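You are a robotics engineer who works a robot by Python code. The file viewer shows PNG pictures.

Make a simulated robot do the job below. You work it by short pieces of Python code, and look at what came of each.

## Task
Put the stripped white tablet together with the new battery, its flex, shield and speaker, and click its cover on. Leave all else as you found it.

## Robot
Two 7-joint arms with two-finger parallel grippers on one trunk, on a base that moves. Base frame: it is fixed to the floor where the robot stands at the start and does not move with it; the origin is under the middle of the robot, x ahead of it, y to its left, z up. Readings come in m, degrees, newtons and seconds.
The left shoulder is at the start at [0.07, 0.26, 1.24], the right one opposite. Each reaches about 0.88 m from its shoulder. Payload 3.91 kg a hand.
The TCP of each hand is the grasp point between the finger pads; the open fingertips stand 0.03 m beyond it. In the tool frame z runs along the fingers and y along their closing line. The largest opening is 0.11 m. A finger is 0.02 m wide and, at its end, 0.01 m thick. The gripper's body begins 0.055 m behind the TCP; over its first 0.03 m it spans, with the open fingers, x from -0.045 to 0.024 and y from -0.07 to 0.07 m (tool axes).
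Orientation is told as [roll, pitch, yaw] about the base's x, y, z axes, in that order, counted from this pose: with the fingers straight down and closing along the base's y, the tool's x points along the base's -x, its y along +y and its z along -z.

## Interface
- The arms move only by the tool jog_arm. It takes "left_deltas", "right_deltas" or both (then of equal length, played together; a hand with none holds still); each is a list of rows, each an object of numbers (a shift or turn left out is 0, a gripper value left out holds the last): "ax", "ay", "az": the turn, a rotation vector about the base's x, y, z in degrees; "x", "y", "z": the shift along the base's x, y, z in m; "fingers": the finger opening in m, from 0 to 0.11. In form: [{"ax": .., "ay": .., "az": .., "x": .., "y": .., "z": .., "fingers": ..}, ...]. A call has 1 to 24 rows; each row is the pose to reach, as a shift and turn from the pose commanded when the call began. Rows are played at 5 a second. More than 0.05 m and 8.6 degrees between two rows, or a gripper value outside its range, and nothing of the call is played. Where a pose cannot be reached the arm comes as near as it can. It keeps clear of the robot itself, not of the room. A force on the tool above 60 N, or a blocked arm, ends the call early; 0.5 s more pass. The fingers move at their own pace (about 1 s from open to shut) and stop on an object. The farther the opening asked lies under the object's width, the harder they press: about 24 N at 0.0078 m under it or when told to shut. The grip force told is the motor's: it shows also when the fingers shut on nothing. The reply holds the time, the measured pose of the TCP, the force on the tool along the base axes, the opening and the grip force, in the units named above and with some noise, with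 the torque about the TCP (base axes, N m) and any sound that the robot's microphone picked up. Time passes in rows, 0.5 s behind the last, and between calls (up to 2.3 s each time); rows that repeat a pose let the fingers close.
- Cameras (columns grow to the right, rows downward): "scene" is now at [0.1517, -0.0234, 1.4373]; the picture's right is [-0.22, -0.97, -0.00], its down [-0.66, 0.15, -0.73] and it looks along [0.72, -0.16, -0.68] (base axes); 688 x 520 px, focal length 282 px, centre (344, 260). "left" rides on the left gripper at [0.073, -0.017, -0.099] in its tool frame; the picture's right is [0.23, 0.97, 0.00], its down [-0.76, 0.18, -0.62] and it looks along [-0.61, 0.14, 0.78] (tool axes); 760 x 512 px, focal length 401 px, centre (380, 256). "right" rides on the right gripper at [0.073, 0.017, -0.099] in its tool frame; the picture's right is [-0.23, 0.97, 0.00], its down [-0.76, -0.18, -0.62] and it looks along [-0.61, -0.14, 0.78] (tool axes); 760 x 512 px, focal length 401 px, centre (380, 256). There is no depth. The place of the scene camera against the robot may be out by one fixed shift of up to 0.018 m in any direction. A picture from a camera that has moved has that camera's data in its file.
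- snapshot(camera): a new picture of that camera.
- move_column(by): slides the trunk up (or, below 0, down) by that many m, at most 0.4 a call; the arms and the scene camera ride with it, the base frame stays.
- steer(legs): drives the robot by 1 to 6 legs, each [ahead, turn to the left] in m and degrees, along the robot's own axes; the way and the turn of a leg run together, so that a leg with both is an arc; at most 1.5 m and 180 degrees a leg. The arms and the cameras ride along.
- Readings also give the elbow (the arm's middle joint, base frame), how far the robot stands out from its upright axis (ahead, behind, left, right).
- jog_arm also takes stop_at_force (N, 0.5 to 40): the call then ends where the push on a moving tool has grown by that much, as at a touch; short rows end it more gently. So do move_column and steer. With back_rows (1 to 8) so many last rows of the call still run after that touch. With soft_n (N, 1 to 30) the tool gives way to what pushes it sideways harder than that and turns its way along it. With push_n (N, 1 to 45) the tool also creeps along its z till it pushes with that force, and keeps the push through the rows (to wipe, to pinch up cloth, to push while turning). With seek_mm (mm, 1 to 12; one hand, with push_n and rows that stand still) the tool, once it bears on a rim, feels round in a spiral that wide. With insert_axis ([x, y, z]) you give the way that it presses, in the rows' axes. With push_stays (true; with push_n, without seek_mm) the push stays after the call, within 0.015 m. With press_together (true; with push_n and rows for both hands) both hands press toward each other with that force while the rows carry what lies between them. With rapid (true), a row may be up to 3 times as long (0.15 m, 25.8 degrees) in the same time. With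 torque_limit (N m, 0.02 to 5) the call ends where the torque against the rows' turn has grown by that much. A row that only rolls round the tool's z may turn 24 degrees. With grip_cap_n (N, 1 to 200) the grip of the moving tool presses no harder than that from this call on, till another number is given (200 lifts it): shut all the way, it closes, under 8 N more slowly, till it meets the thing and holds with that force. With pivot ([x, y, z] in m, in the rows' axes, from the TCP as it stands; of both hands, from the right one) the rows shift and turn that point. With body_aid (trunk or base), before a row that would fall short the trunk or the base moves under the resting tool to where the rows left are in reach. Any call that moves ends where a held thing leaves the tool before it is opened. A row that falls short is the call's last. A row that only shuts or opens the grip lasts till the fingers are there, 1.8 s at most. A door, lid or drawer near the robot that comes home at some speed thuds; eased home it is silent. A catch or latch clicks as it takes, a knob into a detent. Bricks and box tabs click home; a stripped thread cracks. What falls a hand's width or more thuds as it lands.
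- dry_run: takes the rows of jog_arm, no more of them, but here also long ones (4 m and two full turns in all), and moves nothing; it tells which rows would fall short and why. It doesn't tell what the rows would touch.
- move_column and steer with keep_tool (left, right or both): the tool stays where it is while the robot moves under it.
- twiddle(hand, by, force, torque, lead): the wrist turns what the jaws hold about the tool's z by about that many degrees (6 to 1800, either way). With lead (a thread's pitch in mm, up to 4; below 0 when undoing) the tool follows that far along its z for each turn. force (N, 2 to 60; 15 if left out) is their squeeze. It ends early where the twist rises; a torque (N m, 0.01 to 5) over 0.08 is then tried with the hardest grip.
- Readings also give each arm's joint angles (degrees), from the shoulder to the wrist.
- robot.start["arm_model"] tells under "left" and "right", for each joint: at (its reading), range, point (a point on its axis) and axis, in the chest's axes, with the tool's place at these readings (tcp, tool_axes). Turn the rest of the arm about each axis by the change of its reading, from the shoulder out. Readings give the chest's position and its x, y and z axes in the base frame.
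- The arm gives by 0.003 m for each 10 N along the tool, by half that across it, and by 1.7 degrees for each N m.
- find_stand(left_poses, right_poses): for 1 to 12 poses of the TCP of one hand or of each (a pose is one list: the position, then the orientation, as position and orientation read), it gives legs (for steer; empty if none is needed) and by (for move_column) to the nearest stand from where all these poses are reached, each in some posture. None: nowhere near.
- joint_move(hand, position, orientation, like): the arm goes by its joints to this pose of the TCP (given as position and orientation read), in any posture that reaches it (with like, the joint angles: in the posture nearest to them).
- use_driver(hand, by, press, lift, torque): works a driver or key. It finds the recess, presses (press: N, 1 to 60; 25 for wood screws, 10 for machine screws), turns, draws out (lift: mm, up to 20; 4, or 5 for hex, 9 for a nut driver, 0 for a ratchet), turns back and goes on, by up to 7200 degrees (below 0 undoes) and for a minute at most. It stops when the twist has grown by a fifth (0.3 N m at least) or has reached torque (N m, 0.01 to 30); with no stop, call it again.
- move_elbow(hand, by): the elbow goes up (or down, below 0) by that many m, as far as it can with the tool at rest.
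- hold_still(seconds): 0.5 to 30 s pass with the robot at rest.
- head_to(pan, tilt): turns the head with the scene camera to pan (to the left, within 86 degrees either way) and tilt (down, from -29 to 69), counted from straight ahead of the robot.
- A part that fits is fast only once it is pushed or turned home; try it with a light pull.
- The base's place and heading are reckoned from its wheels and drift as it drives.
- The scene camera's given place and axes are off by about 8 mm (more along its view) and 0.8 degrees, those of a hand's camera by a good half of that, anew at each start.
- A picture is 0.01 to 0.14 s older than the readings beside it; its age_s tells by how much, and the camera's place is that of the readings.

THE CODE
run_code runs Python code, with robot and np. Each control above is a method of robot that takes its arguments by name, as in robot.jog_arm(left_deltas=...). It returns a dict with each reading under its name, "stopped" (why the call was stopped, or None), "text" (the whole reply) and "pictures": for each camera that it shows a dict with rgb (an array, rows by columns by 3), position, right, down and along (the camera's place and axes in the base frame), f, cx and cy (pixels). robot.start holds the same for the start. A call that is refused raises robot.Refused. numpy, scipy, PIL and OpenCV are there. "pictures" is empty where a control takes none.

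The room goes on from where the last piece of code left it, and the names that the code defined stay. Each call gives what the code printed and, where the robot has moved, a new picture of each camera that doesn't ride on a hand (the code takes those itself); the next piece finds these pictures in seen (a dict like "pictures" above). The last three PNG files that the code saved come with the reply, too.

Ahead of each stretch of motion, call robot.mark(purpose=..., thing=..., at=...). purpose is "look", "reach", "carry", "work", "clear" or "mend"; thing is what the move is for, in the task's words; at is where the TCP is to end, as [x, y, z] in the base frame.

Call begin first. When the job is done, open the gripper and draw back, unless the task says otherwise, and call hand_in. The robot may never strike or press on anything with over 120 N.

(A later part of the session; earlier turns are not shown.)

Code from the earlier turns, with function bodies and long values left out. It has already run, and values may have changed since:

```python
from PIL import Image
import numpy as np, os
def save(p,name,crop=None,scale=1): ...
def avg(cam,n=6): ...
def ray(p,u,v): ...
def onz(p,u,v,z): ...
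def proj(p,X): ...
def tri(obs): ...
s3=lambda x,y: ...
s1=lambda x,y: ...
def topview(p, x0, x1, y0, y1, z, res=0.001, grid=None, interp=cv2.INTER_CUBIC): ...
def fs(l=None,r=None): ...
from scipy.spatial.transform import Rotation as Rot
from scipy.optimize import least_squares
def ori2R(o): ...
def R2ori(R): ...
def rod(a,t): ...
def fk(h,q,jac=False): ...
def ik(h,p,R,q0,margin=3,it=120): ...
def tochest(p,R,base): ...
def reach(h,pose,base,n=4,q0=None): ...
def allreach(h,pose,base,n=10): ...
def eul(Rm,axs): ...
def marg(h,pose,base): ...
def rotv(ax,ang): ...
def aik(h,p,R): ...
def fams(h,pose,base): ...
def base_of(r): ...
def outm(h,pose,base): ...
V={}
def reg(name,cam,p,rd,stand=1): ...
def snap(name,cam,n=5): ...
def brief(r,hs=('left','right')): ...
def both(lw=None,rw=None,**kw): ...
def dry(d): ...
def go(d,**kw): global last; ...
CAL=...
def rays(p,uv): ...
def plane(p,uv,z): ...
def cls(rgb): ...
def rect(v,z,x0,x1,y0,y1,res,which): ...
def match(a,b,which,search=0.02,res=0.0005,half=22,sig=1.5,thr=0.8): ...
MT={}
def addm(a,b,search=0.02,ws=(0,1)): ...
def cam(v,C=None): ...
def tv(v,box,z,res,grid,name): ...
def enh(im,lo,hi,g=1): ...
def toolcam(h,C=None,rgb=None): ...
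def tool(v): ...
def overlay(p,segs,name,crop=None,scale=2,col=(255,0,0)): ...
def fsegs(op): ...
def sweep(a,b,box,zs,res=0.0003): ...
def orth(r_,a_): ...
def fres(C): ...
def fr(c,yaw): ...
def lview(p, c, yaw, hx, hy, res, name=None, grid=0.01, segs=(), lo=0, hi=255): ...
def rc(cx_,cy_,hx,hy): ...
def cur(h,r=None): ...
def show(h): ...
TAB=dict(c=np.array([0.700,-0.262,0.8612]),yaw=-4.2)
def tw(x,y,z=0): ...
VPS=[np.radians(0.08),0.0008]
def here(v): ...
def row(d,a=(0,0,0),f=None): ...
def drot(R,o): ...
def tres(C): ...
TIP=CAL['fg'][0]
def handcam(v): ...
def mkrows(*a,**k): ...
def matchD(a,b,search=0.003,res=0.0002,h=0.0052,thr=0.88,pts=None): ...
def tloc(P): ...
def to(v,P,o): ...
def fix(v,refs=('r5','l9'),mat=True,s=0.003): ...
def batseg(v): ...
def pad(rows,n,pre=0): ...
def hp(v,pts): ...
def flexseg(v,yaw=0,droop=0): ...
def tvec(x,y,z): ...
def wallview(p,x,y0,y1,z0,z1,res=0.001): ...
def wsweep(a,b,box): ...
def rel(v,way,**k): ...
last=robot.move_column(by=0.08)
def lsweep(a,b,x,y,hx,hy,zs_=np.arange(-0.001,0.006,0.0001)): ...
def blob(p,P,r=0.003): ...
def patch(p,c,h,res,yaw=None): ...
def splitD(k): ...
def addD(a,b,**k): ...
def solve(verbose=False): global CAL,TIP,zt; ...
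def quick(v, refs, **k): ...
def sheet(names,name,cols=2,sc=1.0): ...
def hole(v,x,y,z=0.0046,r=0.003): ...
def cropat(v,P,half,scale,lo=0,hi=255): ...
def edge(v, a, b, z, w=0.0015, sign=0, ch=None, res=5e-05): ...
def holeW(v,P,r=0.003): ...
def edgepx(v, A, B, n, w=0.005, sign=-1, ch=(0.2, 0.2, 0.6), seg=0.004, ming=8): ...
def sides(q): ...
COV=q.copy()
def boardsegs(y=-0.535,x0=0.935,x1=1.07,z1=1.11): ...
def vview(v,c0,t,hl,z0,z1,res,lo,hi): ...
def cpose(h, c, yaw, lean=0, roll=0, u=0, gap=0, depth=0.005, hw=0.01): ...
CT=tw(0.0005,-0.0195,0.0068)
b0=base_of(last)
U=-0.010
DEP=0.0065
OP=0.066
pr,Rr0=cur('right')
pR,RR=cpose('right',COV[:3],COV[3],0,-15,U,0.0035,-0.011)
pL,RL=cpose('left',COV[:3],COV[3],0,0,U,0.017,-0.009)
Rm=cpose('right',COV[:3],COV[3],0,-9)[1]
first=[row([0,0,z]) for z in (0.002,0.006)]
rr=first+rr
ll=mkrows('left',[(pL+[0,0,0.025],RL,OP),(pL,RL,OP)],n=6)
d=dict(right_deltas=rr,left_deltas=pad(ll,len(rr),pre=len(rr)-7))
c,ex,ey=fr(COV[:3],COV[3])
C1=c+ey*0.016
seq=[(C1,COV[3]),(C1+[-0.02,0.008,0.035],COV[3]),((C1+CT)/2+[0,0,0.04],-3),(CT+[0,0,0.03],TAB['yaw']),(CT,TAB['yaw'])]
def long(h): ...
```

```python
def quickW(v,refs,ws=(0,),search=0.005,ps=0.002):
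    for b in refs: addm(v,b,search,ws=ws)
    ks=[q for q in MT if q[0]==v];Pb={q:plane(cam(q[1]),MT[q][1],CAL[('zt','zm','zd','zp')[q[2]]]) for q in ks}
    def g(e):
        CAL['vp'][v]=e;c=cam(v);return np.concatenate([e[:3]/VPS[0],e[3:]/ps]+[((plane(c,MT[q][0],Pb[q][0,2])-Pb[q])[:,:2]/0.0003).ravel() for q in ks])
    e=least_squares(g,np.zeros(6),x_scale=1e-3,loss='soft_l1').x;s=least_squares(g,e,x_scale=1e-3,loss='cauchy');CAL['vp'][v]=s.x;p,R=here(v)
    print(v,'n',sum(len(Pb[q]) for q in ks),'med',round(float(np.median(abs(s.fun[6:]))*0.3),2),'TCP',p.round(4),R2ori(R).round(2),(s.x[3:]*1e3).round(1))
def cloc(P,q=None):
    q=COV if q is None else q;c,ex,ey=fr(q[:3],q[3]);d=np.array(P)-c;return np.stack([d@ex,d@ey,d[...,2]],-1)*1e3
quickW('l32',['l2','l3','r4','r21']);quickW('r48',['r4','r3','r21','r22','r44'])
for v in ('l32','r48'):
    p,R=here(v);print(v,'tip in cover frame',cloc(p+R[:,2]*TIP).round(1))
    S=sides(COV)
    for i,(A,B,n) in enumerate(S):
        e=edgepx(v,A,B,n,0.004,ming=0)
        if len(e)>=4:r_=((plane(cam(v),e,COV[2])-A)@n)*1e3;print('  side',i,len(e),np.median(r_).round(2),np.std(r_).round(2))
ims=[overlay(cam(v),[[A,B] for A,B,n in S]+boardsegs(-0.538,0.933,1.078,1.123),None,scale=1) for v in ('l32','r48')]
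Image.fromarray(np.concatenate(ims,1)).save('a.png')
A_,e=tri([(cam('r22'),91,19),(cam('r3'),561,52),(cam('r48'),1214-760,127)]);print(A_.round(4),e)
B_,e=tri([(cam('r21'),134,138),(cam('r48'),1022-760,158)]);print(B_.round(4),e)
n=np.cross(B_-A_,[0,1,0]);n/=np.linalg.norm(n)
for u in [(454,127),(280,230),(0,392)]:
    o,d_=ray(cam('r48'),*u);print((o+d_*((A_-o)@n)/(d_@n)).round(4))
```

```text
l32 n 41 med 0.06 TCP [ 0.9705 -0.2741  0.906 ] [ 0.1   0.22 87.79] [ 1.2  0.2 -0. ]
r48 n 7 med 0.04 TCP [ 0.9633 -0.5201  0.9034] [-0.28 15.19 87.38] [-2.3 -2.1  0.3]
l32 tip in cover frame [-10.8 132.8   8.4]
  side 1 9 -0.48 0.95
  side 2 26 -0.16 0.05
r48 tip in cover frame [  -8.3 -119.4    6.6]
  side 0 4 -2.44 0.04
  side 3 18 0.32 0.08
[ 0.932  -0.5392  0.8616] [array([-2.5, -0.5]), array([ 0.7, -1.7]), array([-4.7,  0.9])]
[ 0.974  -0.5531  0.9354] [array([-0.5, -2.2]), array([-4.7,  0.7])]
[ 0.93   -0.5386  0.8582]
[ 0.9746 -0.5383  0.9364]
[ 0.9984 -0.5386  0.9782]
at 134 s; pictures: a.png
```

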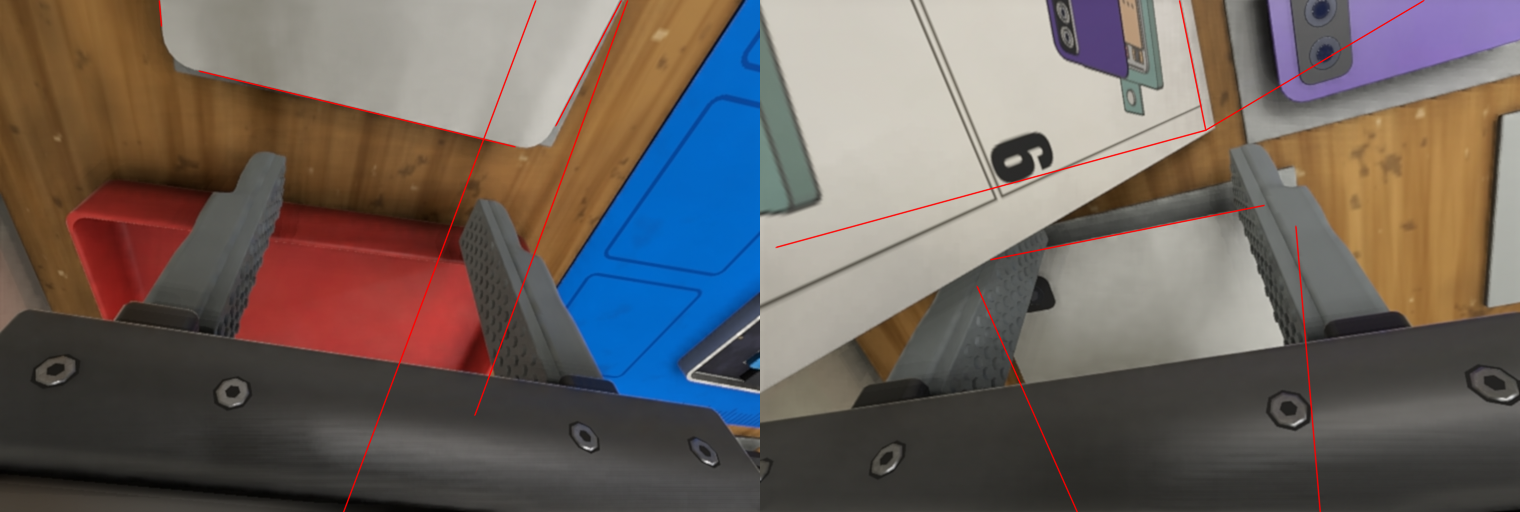

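```python
robot.mark(purpose='work',thing='cover',at=list(map(float,cpose('right',C1,COV[3],0,0,U,0,DEP)[0])))
pr_,Rr_=here('r48');pr_=pr_+ex*0.002
way=[(*cpose('right',c,COV[3],0,-15,U,0.0042,DEP),None),(*cpose('right',c+ey*0.002,COV[3],0,-13,U,0.0015,DEP),None),(*cpose('right',c+ey*0.0165,COV[3],0,0,U,0,DEP),None)]
rr=mkrows('right',way,start=(pr_,Rr_),step=0.005,dang=3.0)
pl_,Rl_=here('l32')
ll=mkrows('left',[(pl_+[0,0,-0.0149],None,None)],start=(pl_,Rl_),n=4)
d=dict(right_deltas=rr,left_deltas=pad(ll,len(rr)))
for b in rr:
    R=Rot.from_rotvec(np.radians([b['ax'],b['ay'],b['az']])).as_matrix()@Rr_;p=pr_+[b[k] for k in 'xyz']
    print(cloc(p+R[:,2]*TIP).round(1),R2ori(R).round(1),'body y',min((p+R@np.array([0.024,s_*0.07,-0.055]))[1] for s_ in (-1,1)).round(4))
print(robot.dry_run(**d)['text'])
go(d,stop_at_force=6)
snap('r49','right');snap('l33','left')
sheet(['l33','r49'],'a.png')
```

```text
[  -7.  -119.3    4.2] [-0.2 15.2 87.4] body y -0.532
[  -8.3 -119.3   -0.5] [-0.1 15.1 87.6] body y -0.5319
[  -9.6 -119.3   -5.2] [-0.  15.  87.7] body y -0.5317
[ -10.  -115.    -6.5] [ 0.  13.2 87.8] body y -0.53
[ -10.  -111.2   -6.6] [ 0.  10.3 87.8] body y -0.5304
[ -10.  -107.6   -6.6] [ 0.   7.3 87.8] body y -0.5309
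[ -10.  -104.    -6.6] [ 0.   4.4 87.8] body y -0.5314
[ -10.  -100.4   -6.6] [ 0.   1.5 87.8] body y -0.5319
[-10.  -98.6  -6.5] [ 0.   0.  87.8] body y -0.5321
every row is in reach
t 135.9 stopped: None
  right [0.9605, -0.5047, 0.8944] [-0.2, 0.2, 88.0] F [0.8, -0.1, 0.9] T [0.03, -0.03, -0.04] open 0.066 grip 0.1 q [79.7, 19.7, -118.9, 73.2, -56.4, -0.8, 57.9]
  left [0.9714, -0.2748, 0.8932] [0.2, 0.1, 87.8] F [0.0, -0.2, -0.3] T [-0.03, -0.01, 0.0] open 0.0661 grip 0.2 q [77.1, -11.8, -124.6, 45.4, -57.7, 12.1, -117.8]
  | left joints allow a turn about the tool's z of: [70.0, -360.0]
  | right joints allow a turn about the tool's z of: [130.0, -240.0]
  | chest position: [0.402, -0.2874, 1.3722]
at 136 s; pictures: scene, a.png
```

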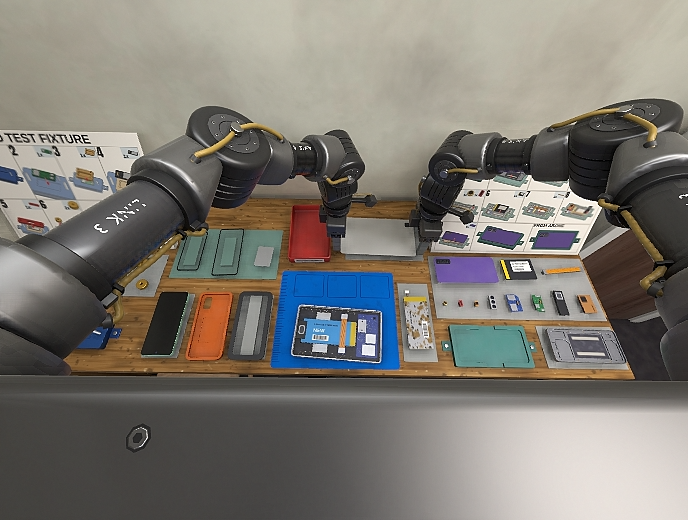

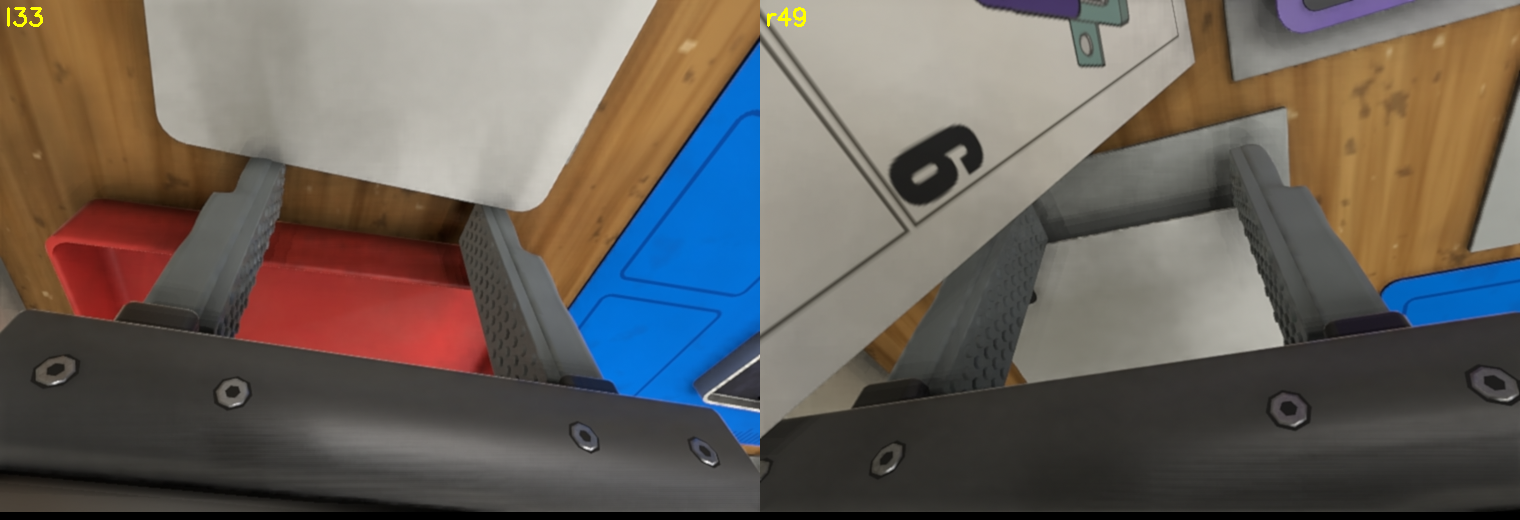

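```python
quickW('l33',['l32','l2','l3','r4']);quickW('r49',['r48','r4','r3','r44'])
def fitcover(q,views,free=(0,1,3),w=(0.005,0.002),thr=120,verbose=True):
    q=np.array(q,float);free=list(free)
    for w_ in w:
        E=[]
        for v in views:
            for i,(A,B,n) in enumerate(sides(q)):
                e=edgepx(v,A,B,n,w_,ming=0)
                if len(e):
                    # keep points whose inner side is the white cover
                    Pin=plane(cam(v),e,q[2])-n*0.002;uv=proj(cam(v),Pin).astype(int);im=V[v]['rgb']
                    ok=(uv[:,0]>=0)&(uv[:,0]<im.shape[1])&(uv[:,1]>=0)&(uv[:,1]<im.shape[0]);uv=uv[ok];e=e[ok]
                    col=im[uv[:,1],uv[:,0]].astype(int);e=e[(col.min(1)>thr)&(np.ptp(col,axis=1)<30)]
                if len(e)>=3:E.append((v,i,e))
        def f(x):
            qq=q.copy();qq[free]=x;S=sides(qq);return np.concatenate([((plane(cam(v),e,qq[2])-S[i][0])@S[i][2])/0.0003 for v,i,e in E])
        q[free]=least_squares(f,q[free],loss='cauchy',x_scale=np.array([1e-3,1e-3,1e-3,0.3,1e-3,1e-3])[free]).x
    S=sides(q)
    if verbose:
        print(q.round(4))
        for v,i,e in E:
            r_=((plane(cam(v),e,q[2])-S[i][0])@S[i][2])*1e3;print(' ',v,i,len(e),np.median(r_).round(2),np.std(r_).round(2))
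    return q
q0=COV.copy();q0[:3]+=ey*0.0165
CV1=fitcover(q0,['l33','r49'])
for v in ('l33','r49'):
    p,R=here(v);print(v,'tip in cover frame',cloc(p+R[:,2]*TIP,CV1).round(1))
ims=[overlay(cam(v),[[A,B] for A,B,n in sides(CV1)],None,crop=(130,60,600,330),scale=2) for v in ('l33','r49')]
Image.fromarray(np.concatenate(ims,0)).save('a.png')
```

```text
l33 n 38 med 0.05 TCP [ 0.9718 -0.2746  0.8921] [ 0.14  0.15 87.77] [0.5 0.2 0.1]
r49 n 18 med 0.05 TCP [ 0.9586 -0.5042  0.8926] [-0.19  0.21 88.02] [-1.5  0.9 -0.2]
[ 0.977  -0.3905  0.8743 -1.6776  0.1253  0.2101]
  l33 0 6 -0.41 0.03
  l33 1 14 -0.08 0.07
  l33 2 22 0.07 0.09
  r49 1 3 -0.02 0.32
  r49 3 12 0.69 0.13
l33 tip in cover frame [ -8.6 115.6  -5.6]
r49 tip in cover frame [ -15.  -114.3   -5. ]
at 136 s; pictures: a.png
```

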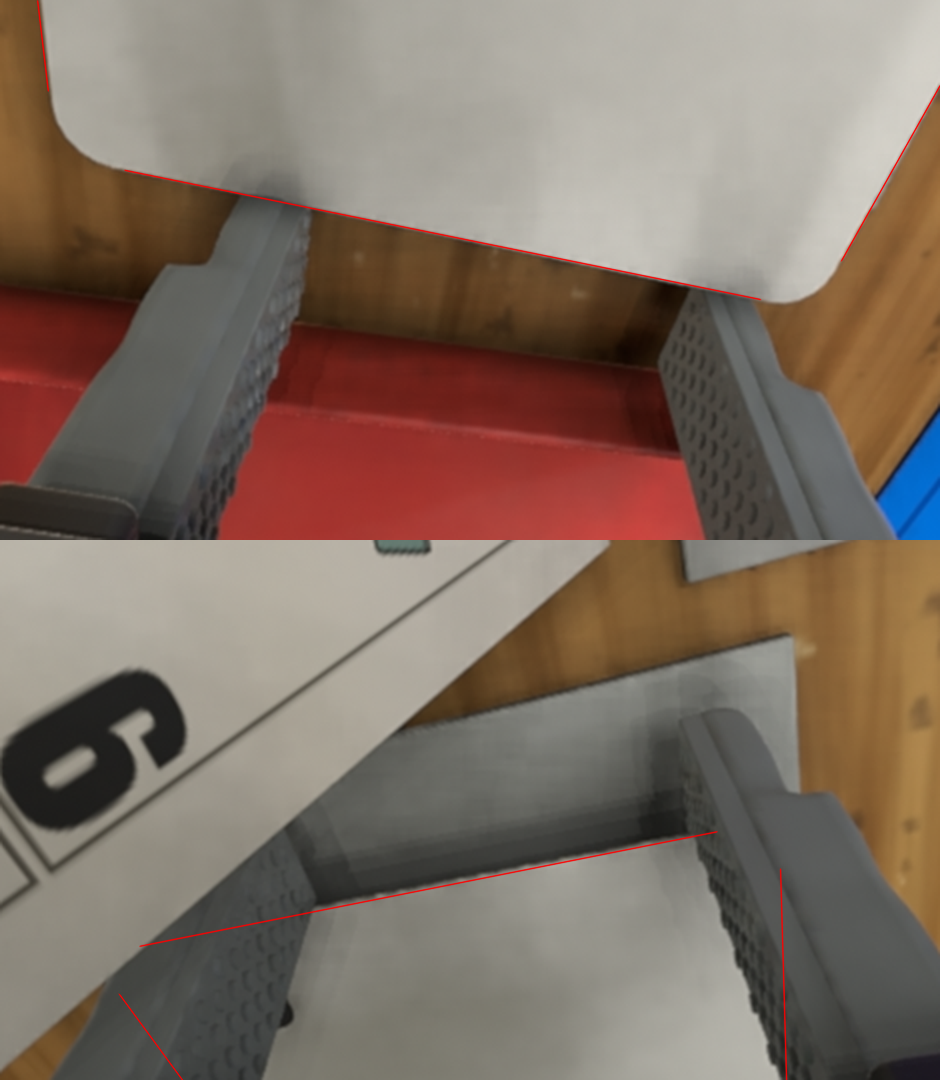

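```python
robot.mark(purpose='carry',thing='cover',at=list(map(float,cpose('right',CT,TAB['yaw'],0,0,-0.015,0,0.005)[0])))
piv=list(map(float,(CV1[:3]-here('r49')[0])))
rows=[row([0,0,0])]*4+[row([0,0,z]) for z in (0.001,0.004,0.009,0.014)]
go(dict(left_deltas=rows,right_deltas=rows),push_n=10,press_together=True,pivot=piv)
print(last['text'])
snap('r50','right');snap('l34','left')
sheet(['l34','r50'],'a.png')
```

```text
t 138.0 stopped: None
  left [0.9716, -0.2755, 0.9052] [0.0, -0.8, 88.0] F [0.3, 9.4, -0.2] T [0.26, 0.02, -0.03] open 0.0661 grip 0.3 q [78.6, -11.9, -124.0, 47.1, -59.6, 11.7, -116.6]
  right [0.961, -0.5037, 0.9071] [-0.1, 0.7, 88.1] F [-1.3, -10.2, 0.1] T [-0.27, 0.0, -0.02] open 0.066 grip 0.0 q [81.0, 20.0, -118.2, 75.0, -58.3, -1.0, 59.1]
  | left joints allow a turn about the tool's z of: [70.0, -360.0]
  | right joints allow a turn about the tool's z of: [130.0, -240.0]
  | chest position: [0.4021, -0.2871, 1.3722]
time_s: 138.0
left_position: [0.9716, -0.2755, 0.9052]
left_orientation: [0.0, -0.8, 88.0]
left_force: [0.3, 9.4, -0.2]
left_ft_torque: [0.26, 0.02, -0.03]
left_opening: 0.0661
left_grasp_force: 0.3
left_joint angles: [78.6, -11.9, -124.0, 47.1, -59.6, 11.7, -116.6]
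left_elbow: [0.8252, -0.1251, 1.2821]
right_position: [0.961, -0.5037, 0.9071]
right_orientation: [-0.1, 0.7, 88.1]
right_force: [-1.3, -10.2, 0.1]
right_ft_torque: [-0.27, 0.0, -0.02]
right_opening: 0.066
right_grasp_force: 0.0
right_joint angles: [81.0, 20.0, -118.2, 75.0, -58.3, -1.0, 59.1]
right_elbow: [0.8277, -0.6505, 1.2973]
left joints allow a turn about the tool's z of: [70.0, -360.0]
right joints allow a turn about the tool's z of: [130.0, -240.0]
trunk travel left (down, up): [-0.882, 0.058]
robot x, y, heading: [0.4012, -0.2917, 0.3]
stands out: [0.628, 0.284, 0.327, 0.447]
chest position: [0.4021, -0.2871, 1.3722]
chest axes: [[1.0, 0.0018, -0.0003], [-0.0018, 1.0, 0.0001], [0.0003, -0.0001, 1.0]]
head pan, tilt: [0.0, 62.0]
at 138 s; pictures: scene, a.png
```

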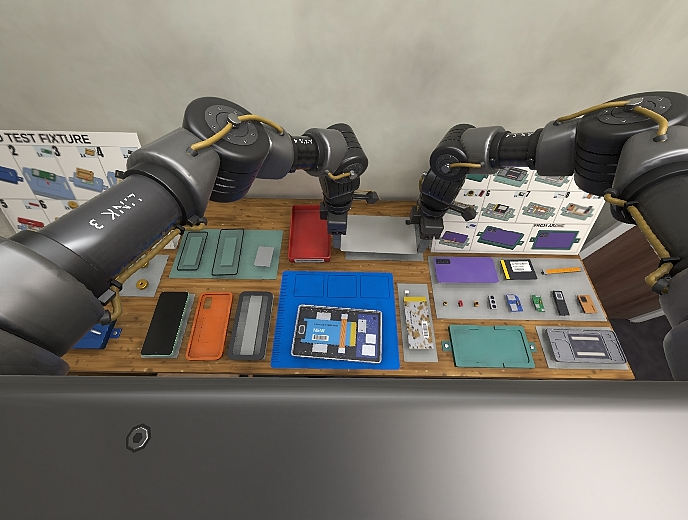

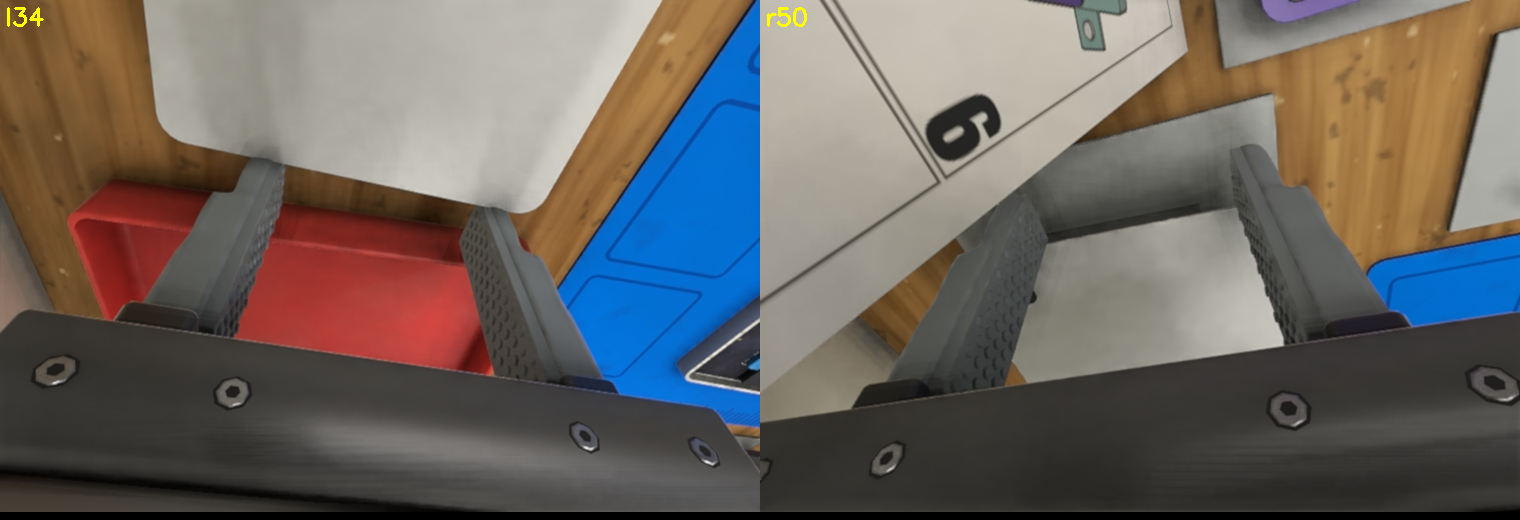

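```python
quickW('l34',['l32','l33','l2','r4']);quickW('r50',['r48','r49','r4'])
q0=CV1.copy();q0[2]+=0.013
CV2=fitcover(q0,['l34','r50'],free=(0,1,2,3))
for v in ('l34','r50'):
    p,R=here(v);print(v,'tip in cover frame',cloc(p+R[:,2]*TIP,CV2).round(1))
c2=CV2[:3].copy();I=np.eye(3);Rz=lambda a:Rot.from_euler('z',a,degrees=True).as_matrix()
dy=TAB['yaw']-CV2[3]
way=[([0.94,-0.382,0.908],I,None),([0.80,-0.318,0.908],Rz(dy*0.7),None),(CT+[0.012,-0.005,0.024],Rz(dy),None),(CT+[0,0,0.010],Rz(dy),None)]
rows=mkrows('right',way,start=(c2,I),step=0.025)
def perhand(rows,p,c0):
    o=[]
    for b in rows:
        a=np.array([b['ax'],b['ay'],b['az']]);R=Rot.from_rotvec(np.radians(a)).as_matrix();o.append(row(np.array([b[k] for k in 'xyz'])+R@(p-c0)-(p-c0),a))
    return o
print(len(rows),robot.dry_run(left_deltas=perhand(rows,here('l34')[0],c2),right_deltas=perhand(rows,here('r50')[0],c2))['text'])
piv=list(map(float,c2-here('r50')[0]));print(piv,rows[-1])
```

```text
l34 n 33 med 0.04 TCP [ 0.9715 -0.2749  0.9051] [ 0.12 -0.84 88.1 ] [0.2 1.3 0.4]
r50 n 21 med 0.03 TCP [ 0.9583 -0.5035  0.9063] [-0.01  0.7  87.94] [-0.9  1.  -0.4]
[ 0.9765 -0.3899  0.8867 -1.7361  0.1253  0.2101]
  l34 0 6 -0.02 0.04
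  l34 1 14 -0.01 0.05
  l34 2 23 0.15 0.13
  r50 1 3 -0.15 0.36
  r50 3 14 0.29 0.14
l34 tip in cover frame [ -8.6 115.1  -4.9]
r50 tip in cover frame [ -14.7 -114.4   -3.7]
14 every row is in reach
[0.01819997128715234, 0.1135916775564047, -0.019602271053570375] {'x': -0.27742513869174734, 'y': 0.10844490532192658, 'z': -0.00782020757324231, 'ax': 0.0, 'ay': 0.0, 'az': -2.4639193765133083}
at 138 s; pictures: scene
```

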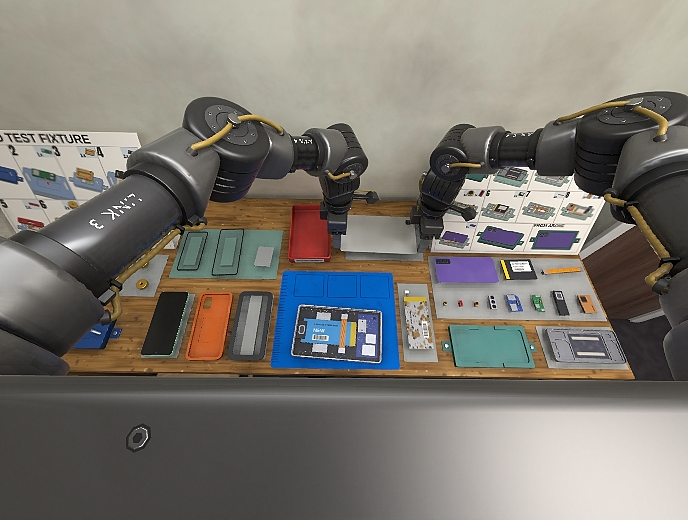

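```python
snap('s19','scene');save(V['s19'],'b.png',crop=(280,290,400,375),scale=8)
go(dict(left_deltas=rows,right_deltas=rows),push_n=10,press_together=True,pivot=piv)
snap('r51','right');snap('l35','left');snap('s20','scene')
sheet(['l35','r51'],'a.png')
```

```text
t 141.5 stopped: None
  left [0.6998, -0.1657, 0.898] [0.1, -0.7, 85.5] F [0.5, 7.9, -0.4] T [0.18, 0.0, 0.01] open 0.0661 grip 0.4 q [73.7, 9.4, -123.0, 120.7, -67.1, -31.5, -74.9]
  right [0.6787, -0.3937, 0.9001] [-0.2, 0.6, 85.8] F [0.5, -8.4, -1.0] T [-0.18, 0.0, -0.13] open 0.0661 grip 0.2 q [69.1, 8.2, -118.3, 122.5, -75.2, -33.7, 119.6]
  | left joints allow a turn about the tool's z of: [100.0, -250.0]
  | right joints allow a turn about the tool's z of: [50.0, -290.0]
  | chest position: [0.4021, -0.2871, 1.3723]
at 141 s; pictures: scene, b.png, a.png
```

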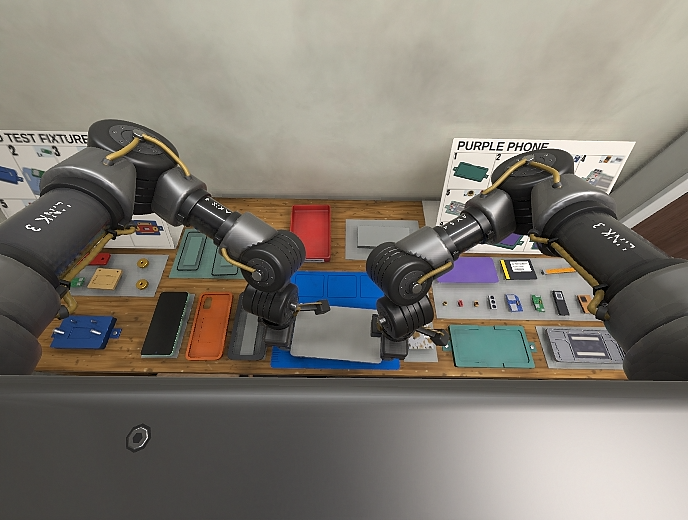

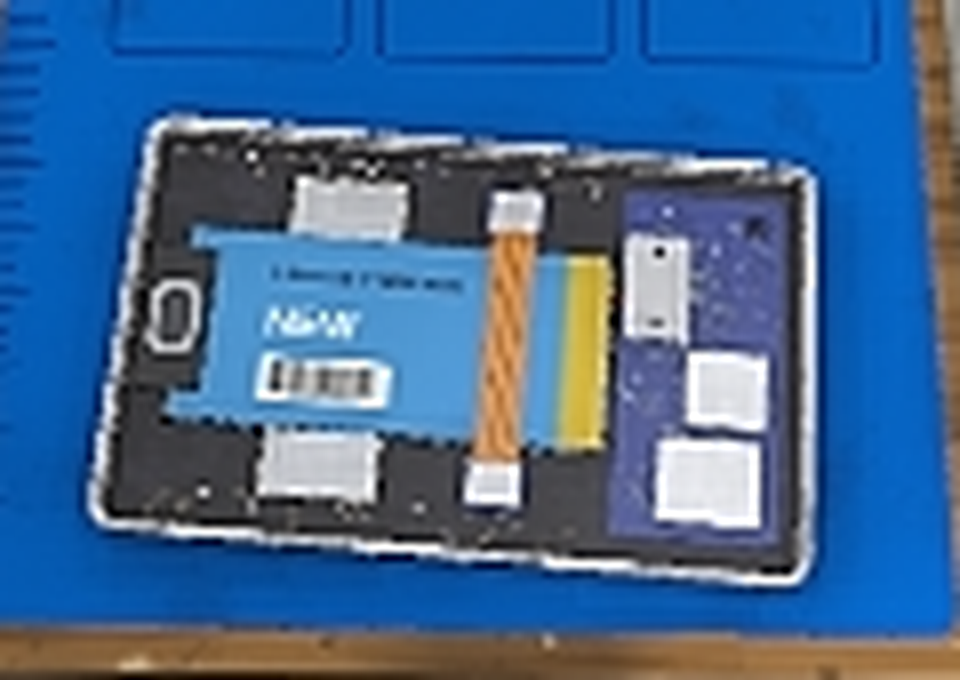

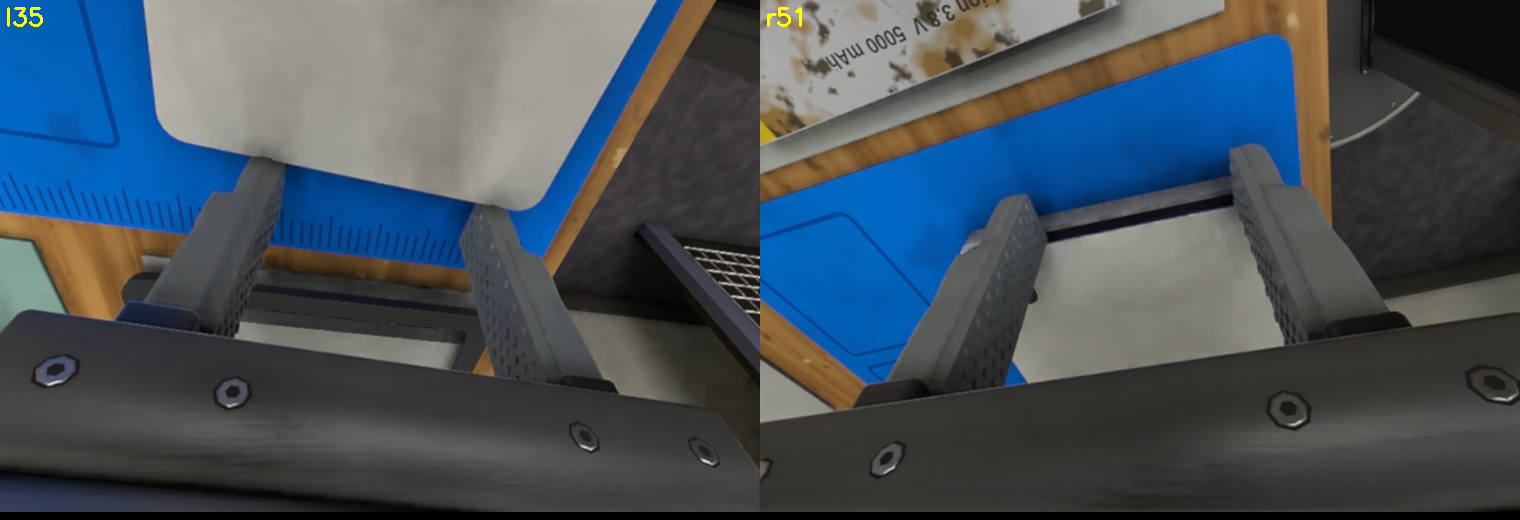

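```python
def fitrim(views):
    q=np.r_[tw(0.0005,-0.0195,0.0053),TAB['yaw'],0.1253,0.2101];free=[0,1,2,3]
    for w_ in (0.002,0.0015):
        E=[]
        for v in views:
            cp=cam(v)['position']
            for i,(A,B,n) in enumerate(sides(q)):
                if (cp-A)@n>-0.003: continue     # only silhouette edges (wall hidden)
                e=edgepx(v,A,B,n,w_,ming=0,ch=(1,0,0))
                if len(e):
                    Pin=plane(cam(v),e,q[2])+n*0.0015;uv=proj(cam(v),Pin).astype(int);im=V[v]['rgb']
                    ok=(uv[:,0]>=0)&(uv[:,0]<im.shape[1])&(uv[:,1]>=0)&(uv[:,1]<im.shape[0]);uv=uv[ok];e=e[ok]
                    col=im[uv[:,1],uv[:,0]].astype(int);e=e[(col[:,2]-col[:,0]>60)]
                if len(e)>=4:E.append((v,i,e))
        def f(x):
            qq=q.copy();qq[:]=x;S=sides(qq);return np.concatenate([((plane(cam(v),e,qq[2])-S[i][0])@S[i][2])/0.0003 for v,i,e in E]+[[(x[5]-0.2101)/0.00003]])
        q=least_squares(f,q,loss='cauchy',x_scale=np.array([1e-3,1e-3,1e-3,0.3,1e-3,1e-3])).x
    print(q.round(4),(tloc(q[:3])*1e3).round(2));S=sides(q)
    for v,i,e in E:
        r_=((plane(cam(v),e,q[2])-S[i][0])@S[i][2])*1e3;print(' ',v,i,len(e),np.median(r_).round(2),np.std(r_).round(2))
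    return q
RIM=fitrim(['r5','r12','r43','r45','r47','r44','l27','l29','l30','l20','l16','l11','r36','r37'])
quickW('l35',['l27','l28','l30','l11','r5'],ws=(0,1),search=0.004);quickW('r51',['r44','r16','r45','r47','r4'],ws=(0,1),search=0.004)
q0=np.r_[CT+[0,0,0.010],TAB['yaw'],COV[4:]]
CV3=fitcover(q0,['l35','r51'],free=(0,1,2,3))
print('cover in rim frame',cloc(CV3[:3],RIM).round(2),CV3[3]-RIM[3])
for v in ('l35','r51'):
    p,R=here(v);print(v,'tip in rim frame',cloc(p+R[:,2]*TIP,RIM).round(1),'in cover frame',cloc(p+R[:,2]*TIP,CV3).round(1))
ims=[overlay(cam(v),[[A,B] for A,B,n in sides(CV3)+sides(RIM)],None,crop=(130,100,600,330),scale=2.5) for v in ('l35','r51')]
Image.fromarray(np.concatenate(ims,0)).save('a.png')
```

```text
[ 0.6993 -0.2814  0.8676 -4.1331  0.1251  0.2101] [  0.73 -19.35   5.59]
  r5 0 48 0.12 0.15
  r5 1 28 0.18 0.07
  r5 2 26 0.26 0.06
  r12 0 23 -0.12 0.07
  r12 1 36 0.02 0.07
  r43 0 22 -0.0 0.07
  r43 1 39 0.02 0.08
  r45 0 21 -0.04 0.03
  r45 1 35 0.02 0.07
  r47 0 20 -0.04 0.05
  r47 1 31 -0.06 0.06
  r44 0 28 0.12 0.05
  r44 1 6 0.01 0.09
  l27 0 13 -0.05 0.02
  l27 1 20 0.02 0.02
  l29 0 13 -0.13 0.04
  l29 1 20 -0.06 0.03
  l29 2 16 -0.05 0.04
  l30 0 13 -0.13 0.03
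  l30 1 20 -0.14 0.04
  l30 2 16 -0.06 0.04
  l20 1 37 0.02 0.04
  l20 2 12 0.18 0.0
  l20 3 25 0.01 0.04
  l16 2 26 -0.1 0.09
  l16 3 26 -0.39 0.03
  l11 0 21 0.03 0.12
  l11 1 21 -0.14 0.04
  l11 2 22 -0.06 0.03
  r36 1 27 0.02 0.12
  r36 3 16 0.17 0.04
  r37 1 26 0.01 0.04
  r37 3 15 0.17 0.05
l35 n 61 med 0.08 TCP [ 0.6982 -0.1658  0.8975] [ 0.14 -0.57 85.41] [-0.6 -0.2  0.4]
r51 n 29 med 0.14 TCP [ 0.6777 -0.394   0.8991] [ 0.01  0.69 85.53] [-1.5  1.8  0.8]
[ 0.6986 -0.281   0.8783 -4.2831  0.1253  0.2101]
  l35 0 6 -0.09 0.04
  l35 1 14 -0.02 0.1
  l35 2 21 -0.08 0.03
  r51 0 5 0.08 0.06
  r51 3 14 -0.16 0.08
cover in rim frame [-0.77  0.33 10.61] -0.15002414009058285
l35 tip in rim frame [ -9.5 115.4   6.5] in cover frame [ -9.  115.   -4.1]
r51 tip in rim frame [ -13.5 -114.2    8.2] in cover frame [ -12.4 -114.6   -2.5]
at 141 s; pictures: a.png
```

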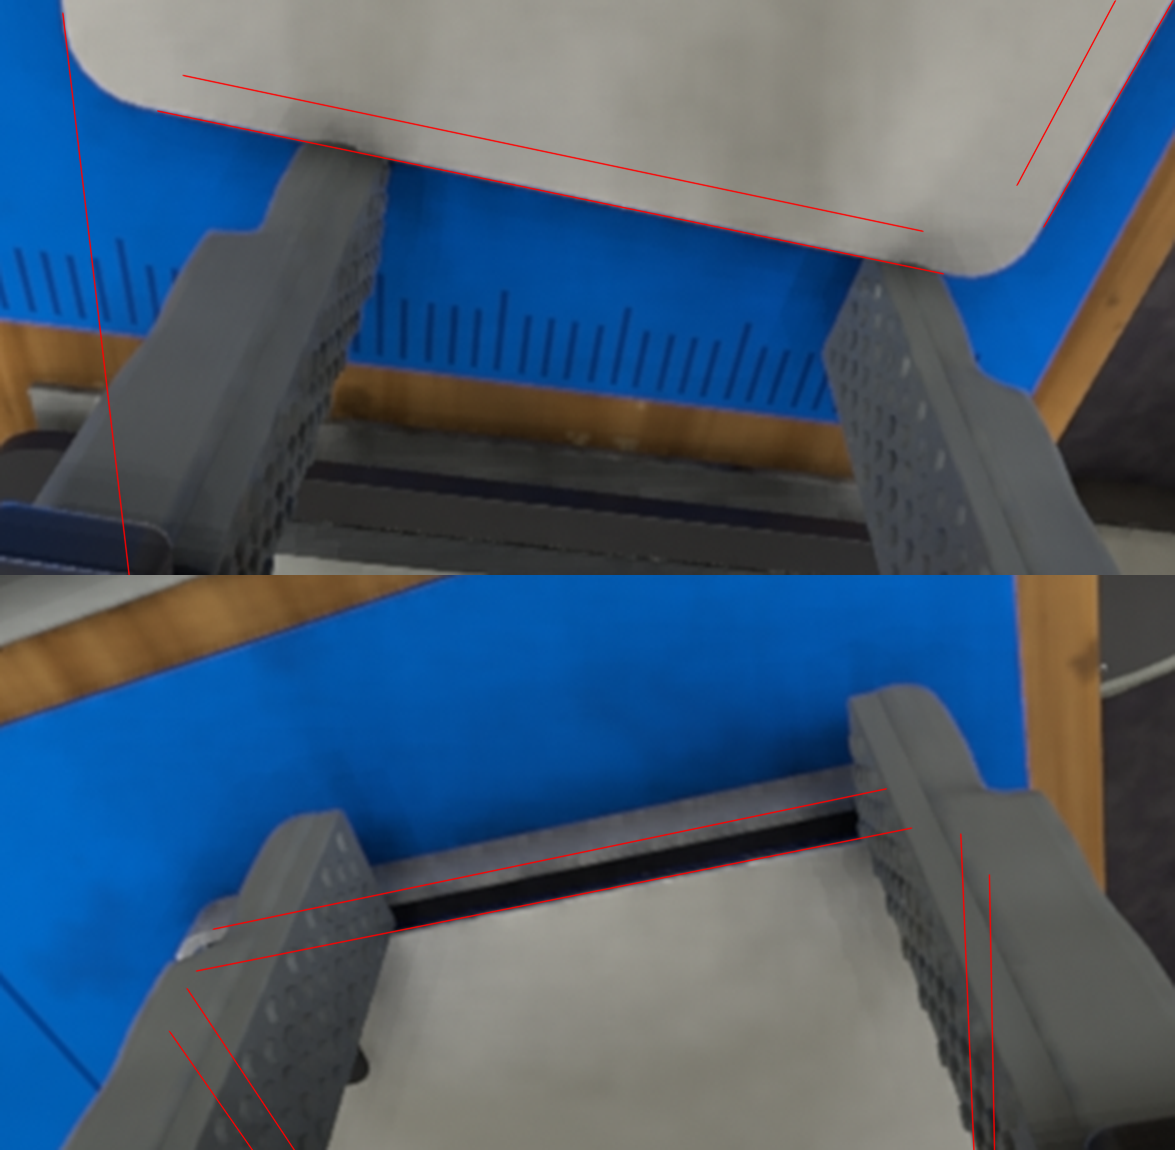

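```python
dv=tvec(0.0008,-0.0005,0)
L=[row(dv*k+[0,0,-0.0048*k]) for k in (0.35,0.75,1)]
Rr=[row(dv*k+[0,0,-0.0065*k]) for k in (0.35,0.75,1)]
go(dict(left_deltas=L,right_deltas=Rr),push_n=7,press_together=True)
snap('r52','right');snap('l36','left')
quickW('l36',['l35','l27','l28','l30'],ws=(0,1),search=0.004);quickW('r52',['r51','r44','r16','r45','r47'],ws=(0,1),search=0.004)
q0=CV3.copy();q0[2]-=0.0055
CV4=fitcover(q0,['l36','r52'],free=(0,1,2,3),w=(0.003,0.002))
print('cover in rim frame',cloc(CV4[:3],RIM).round(2),CV4[3]-RIM[3])
for v in ('l36','r52'):
    p,R=here(v);print(v,'tip in rim frame',cloc(p+R[:,2]*TIP,RIM).round(1),'in cover frame',cloc(p+R[:,2]*TIP,CV4).round(1))
ims=[overlay(cam(v),[[A,B] for A,B,n in sides(CV4)+sides(RIM)],None,crop=(130,100,600,330),scale=2.5) for v in ('l36','r52')]
Image.fromarray(np.concatenate(ims,0)).save('a.png')
```

```text
t 142.4 stopped: None
  left [0.7, -0.1669, 0.893] [0.1, -0.8, 85.5] F [1.4, 8.4, -0.7] T [0.2, 0.02, 0.13] open 0.0661 grip 0.4 q [73.2, 9.5, -123.1, 119.8, -66.7, -31.6, -75.8]
  right [0.6797, -0.3953, 0.8939] [-0.1, 0.5, 85.8] F [-0.6, -8.3, -1.0] T [-0.24, 0.06, -0.08] open 0.0661 grip 0.6 q [68.4, 8.6, -118.4, 121.5, -74.5, -34.2, 118.1]
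  | left joints allow a turn about the tool's z of: [100.0, -250.0]
  | right joints allow a turn about the tool's z of: [50.0, -290.0]
  | chest position: [0.402, -0.287, 1.3722]
l36 n 79 med 0.05 TCP [ 0.6988 -0.1663  0.8931] [ 0.17 -0.58 85.41] [-0.4  0.1 -0.5]
r52 n 15 med 0.09 TCP [ 0.6781 -0.3945  0.8938] [ 0.1   0.59 85.55] [-2.5 -0.1  1.6]
[ 0.699  -0.2814  0.8735 -4.3838  0.1253  0.2101]
  l36 0 6 0.07 0.04
  l36 1 14 0.01 0.02
  l36 2 18 0.15 0.05
  r52 0 5 -0.01 0.06
  r52 3 14 0.28 0.11
cover in rim frame [-0.34 -0.05  5.82] -0.2507185553602822
l36 tip in rim frame [ -8.9 115.    2.1] in cover frame [ -9.  115.   -3.7]
r52 tip in rim frame [ -13.  -114.6    2.8] in cover frame [ -12.2 -114.6   -3. ]
at 142 s; pictures: scene, a.png
```

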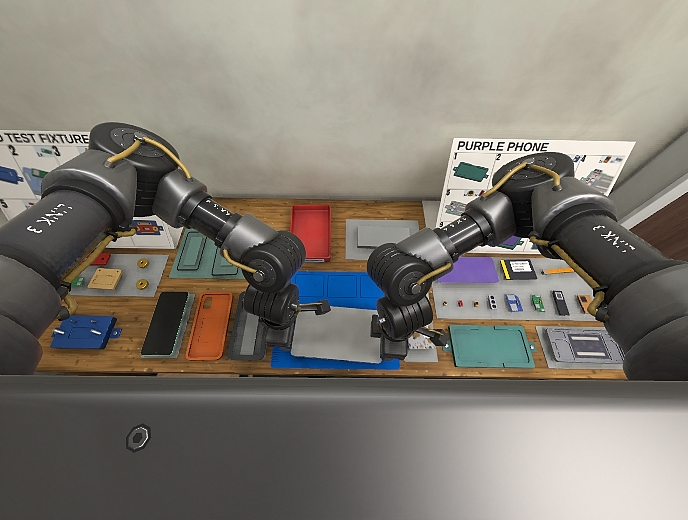

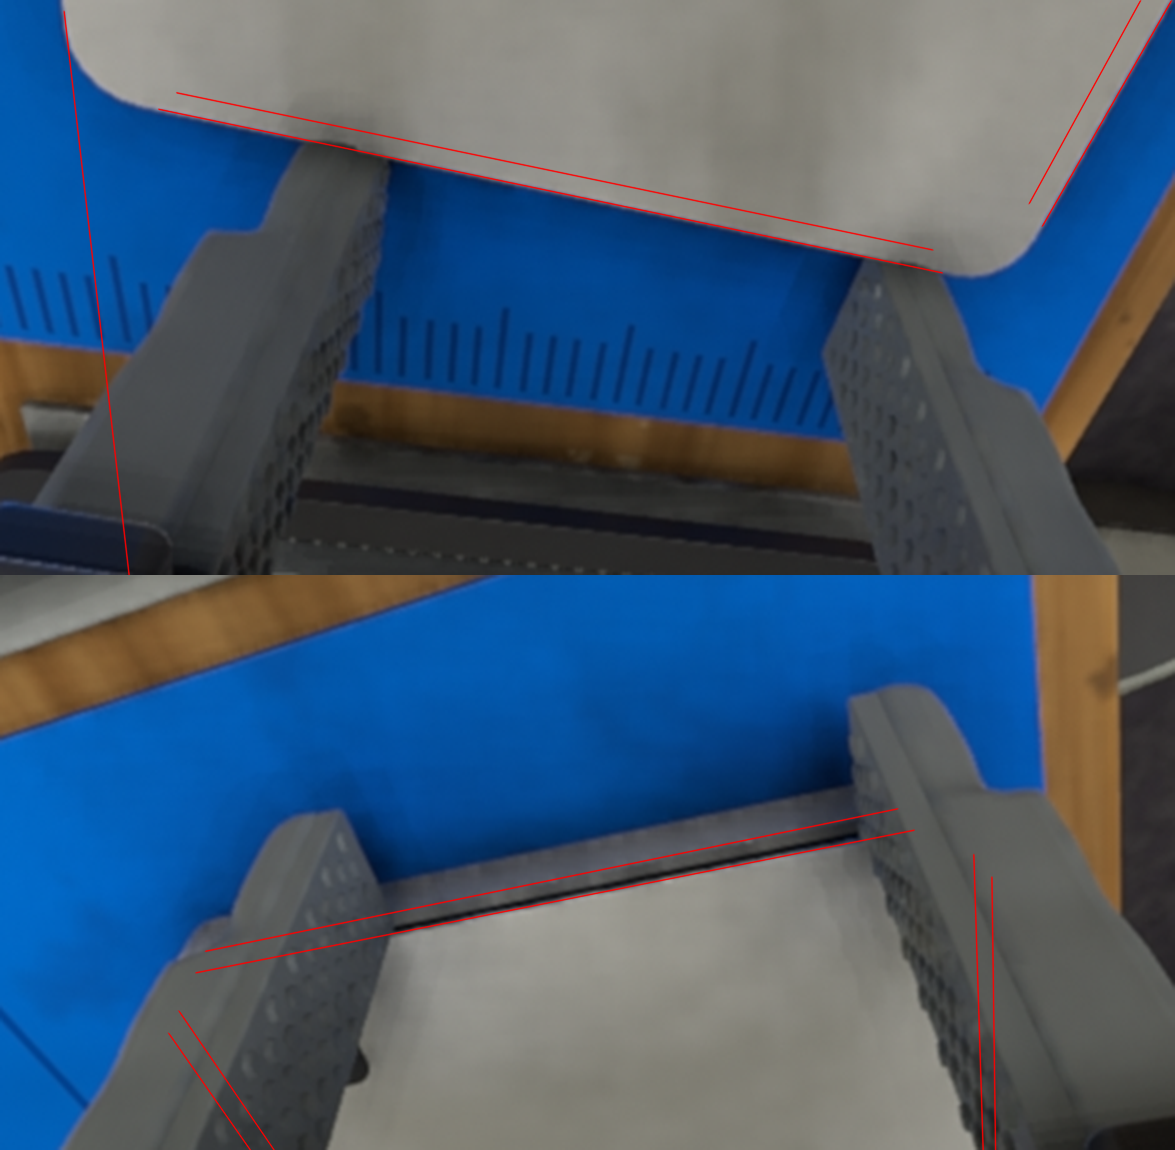

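```python
zs_=-0.0007*np.arange(1,11)
L=[row([0,0,z]) for z in zs_]
Rr=[row(tvec(0.0005,-0.0002,0)*min(1,(i+1)/2)+[0,0,z-0.0003]) for i,z in enumerate(zs_)]
go(dict(left_deltas=L,right_deltas=Rr),push_n=6,press_together=True,stop_at_force=5)
snap('r53','right');snap('l37','left')
quickW('l37',['l36','l35','l28','l30'],ws=(0,1),search=0.004);quickW('r53',['r52','r51','r44','r45','r47'],ws=(0,1),search=0.004)
q0=CV4.copy();q0[2]-=0.003
CV5=fitcover(q0,['l37','r53'],free=(0,1,2,3),w=(0.003,0.002))
print('cover in rim frame',cloc(CV5[:3],RIM).round(2),CV5[3]-RIM[3])
for v in ('l37','r53'):
    p,R=here(v);print(v,'tip in rim frame',cloc(p+R[:,2]*TIP,RIM).round(1),'in cover frame',cloc(p+R[:,2]*TIP,CV5).round(1))
ims=[overlay(cam(v),[],None,crop=(130,100,600,330),scale=2.5) for v in ('l37','r53')]
Image.fromarray(np.concatenate(ims,0)).save('a.png')
```

```text
t 144.2 stopped: stopped in row 7 (left hand): the force on the tool changed by as much as was asked; the commanded pose now lies on the row's line, as far along as the tool got
  left [0.6998, -0.1675, 0.8913] [-0.3, -0.5, 85.5] F [0.1, 0.3, 0.5] T [0.01, -0.01, 0.02] open 0.0661 grip 0.0 q [72.9, 9.6, -123.2, 119.6, -66.5, -32.3, -76.2]
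  right [0.6795, -0.3962, 0.8895] [-0.1, 0.3, 85.7] F [-1.3, -0.1, 0.1] T [0.0, -0.01, 0.0] open 0.0656 grip 0.0 q [68.0, 8.9, -118.4, 120.8, -74.0, -34.7, 117.0]
  | left joints allow a turn about the tool's z of: [100.0, -250.0]
  | right joints allow a turn about the tool's z of: [50.0, -290.0]
  | chest position: [0.4021, -0.2869, 1.3721]
  | stopped in row 7 (left hand): the force on the tool changed by as much as was asked; the commanded pose now lies on the row's line, as far along as the tool got
l37 n 89 med 0.05 TCP [ 0.6995 -0.1661  0.8907] [-0.19 -0.49 85.39] [-0.2  0.2 -0.1]
r53 n 11 med 0.06 TCP [ 0.6776 -0.3957  0.892 ] [ 0.51  0.53 85.61] [-2.2 -1.1  3.6]
[ 0.7    -0.2801  0.8683 -4.0873  0.1253  0.2101]
  l37 0 7 -0.04 0.03
  l37 1 14 -0.01 0.09
  r53 0 5 0.12 0.13
  r53 1 4 0.31 0.64
  r53 3 15 -0.03 0.06
cover in rim frame [0.62 1.29 0.63] 0.04575229531781222
l37 tip in rim frame [ -8.  115.1  -0.3] in cover frame [ -8.5 113.9  -0.9]
r53 tip in rim frame [ -13.6 -115.8    1. ] in cover frame [ -14.3 -117.1    0.4]
at 144 s; pictures: scene, a.png
```

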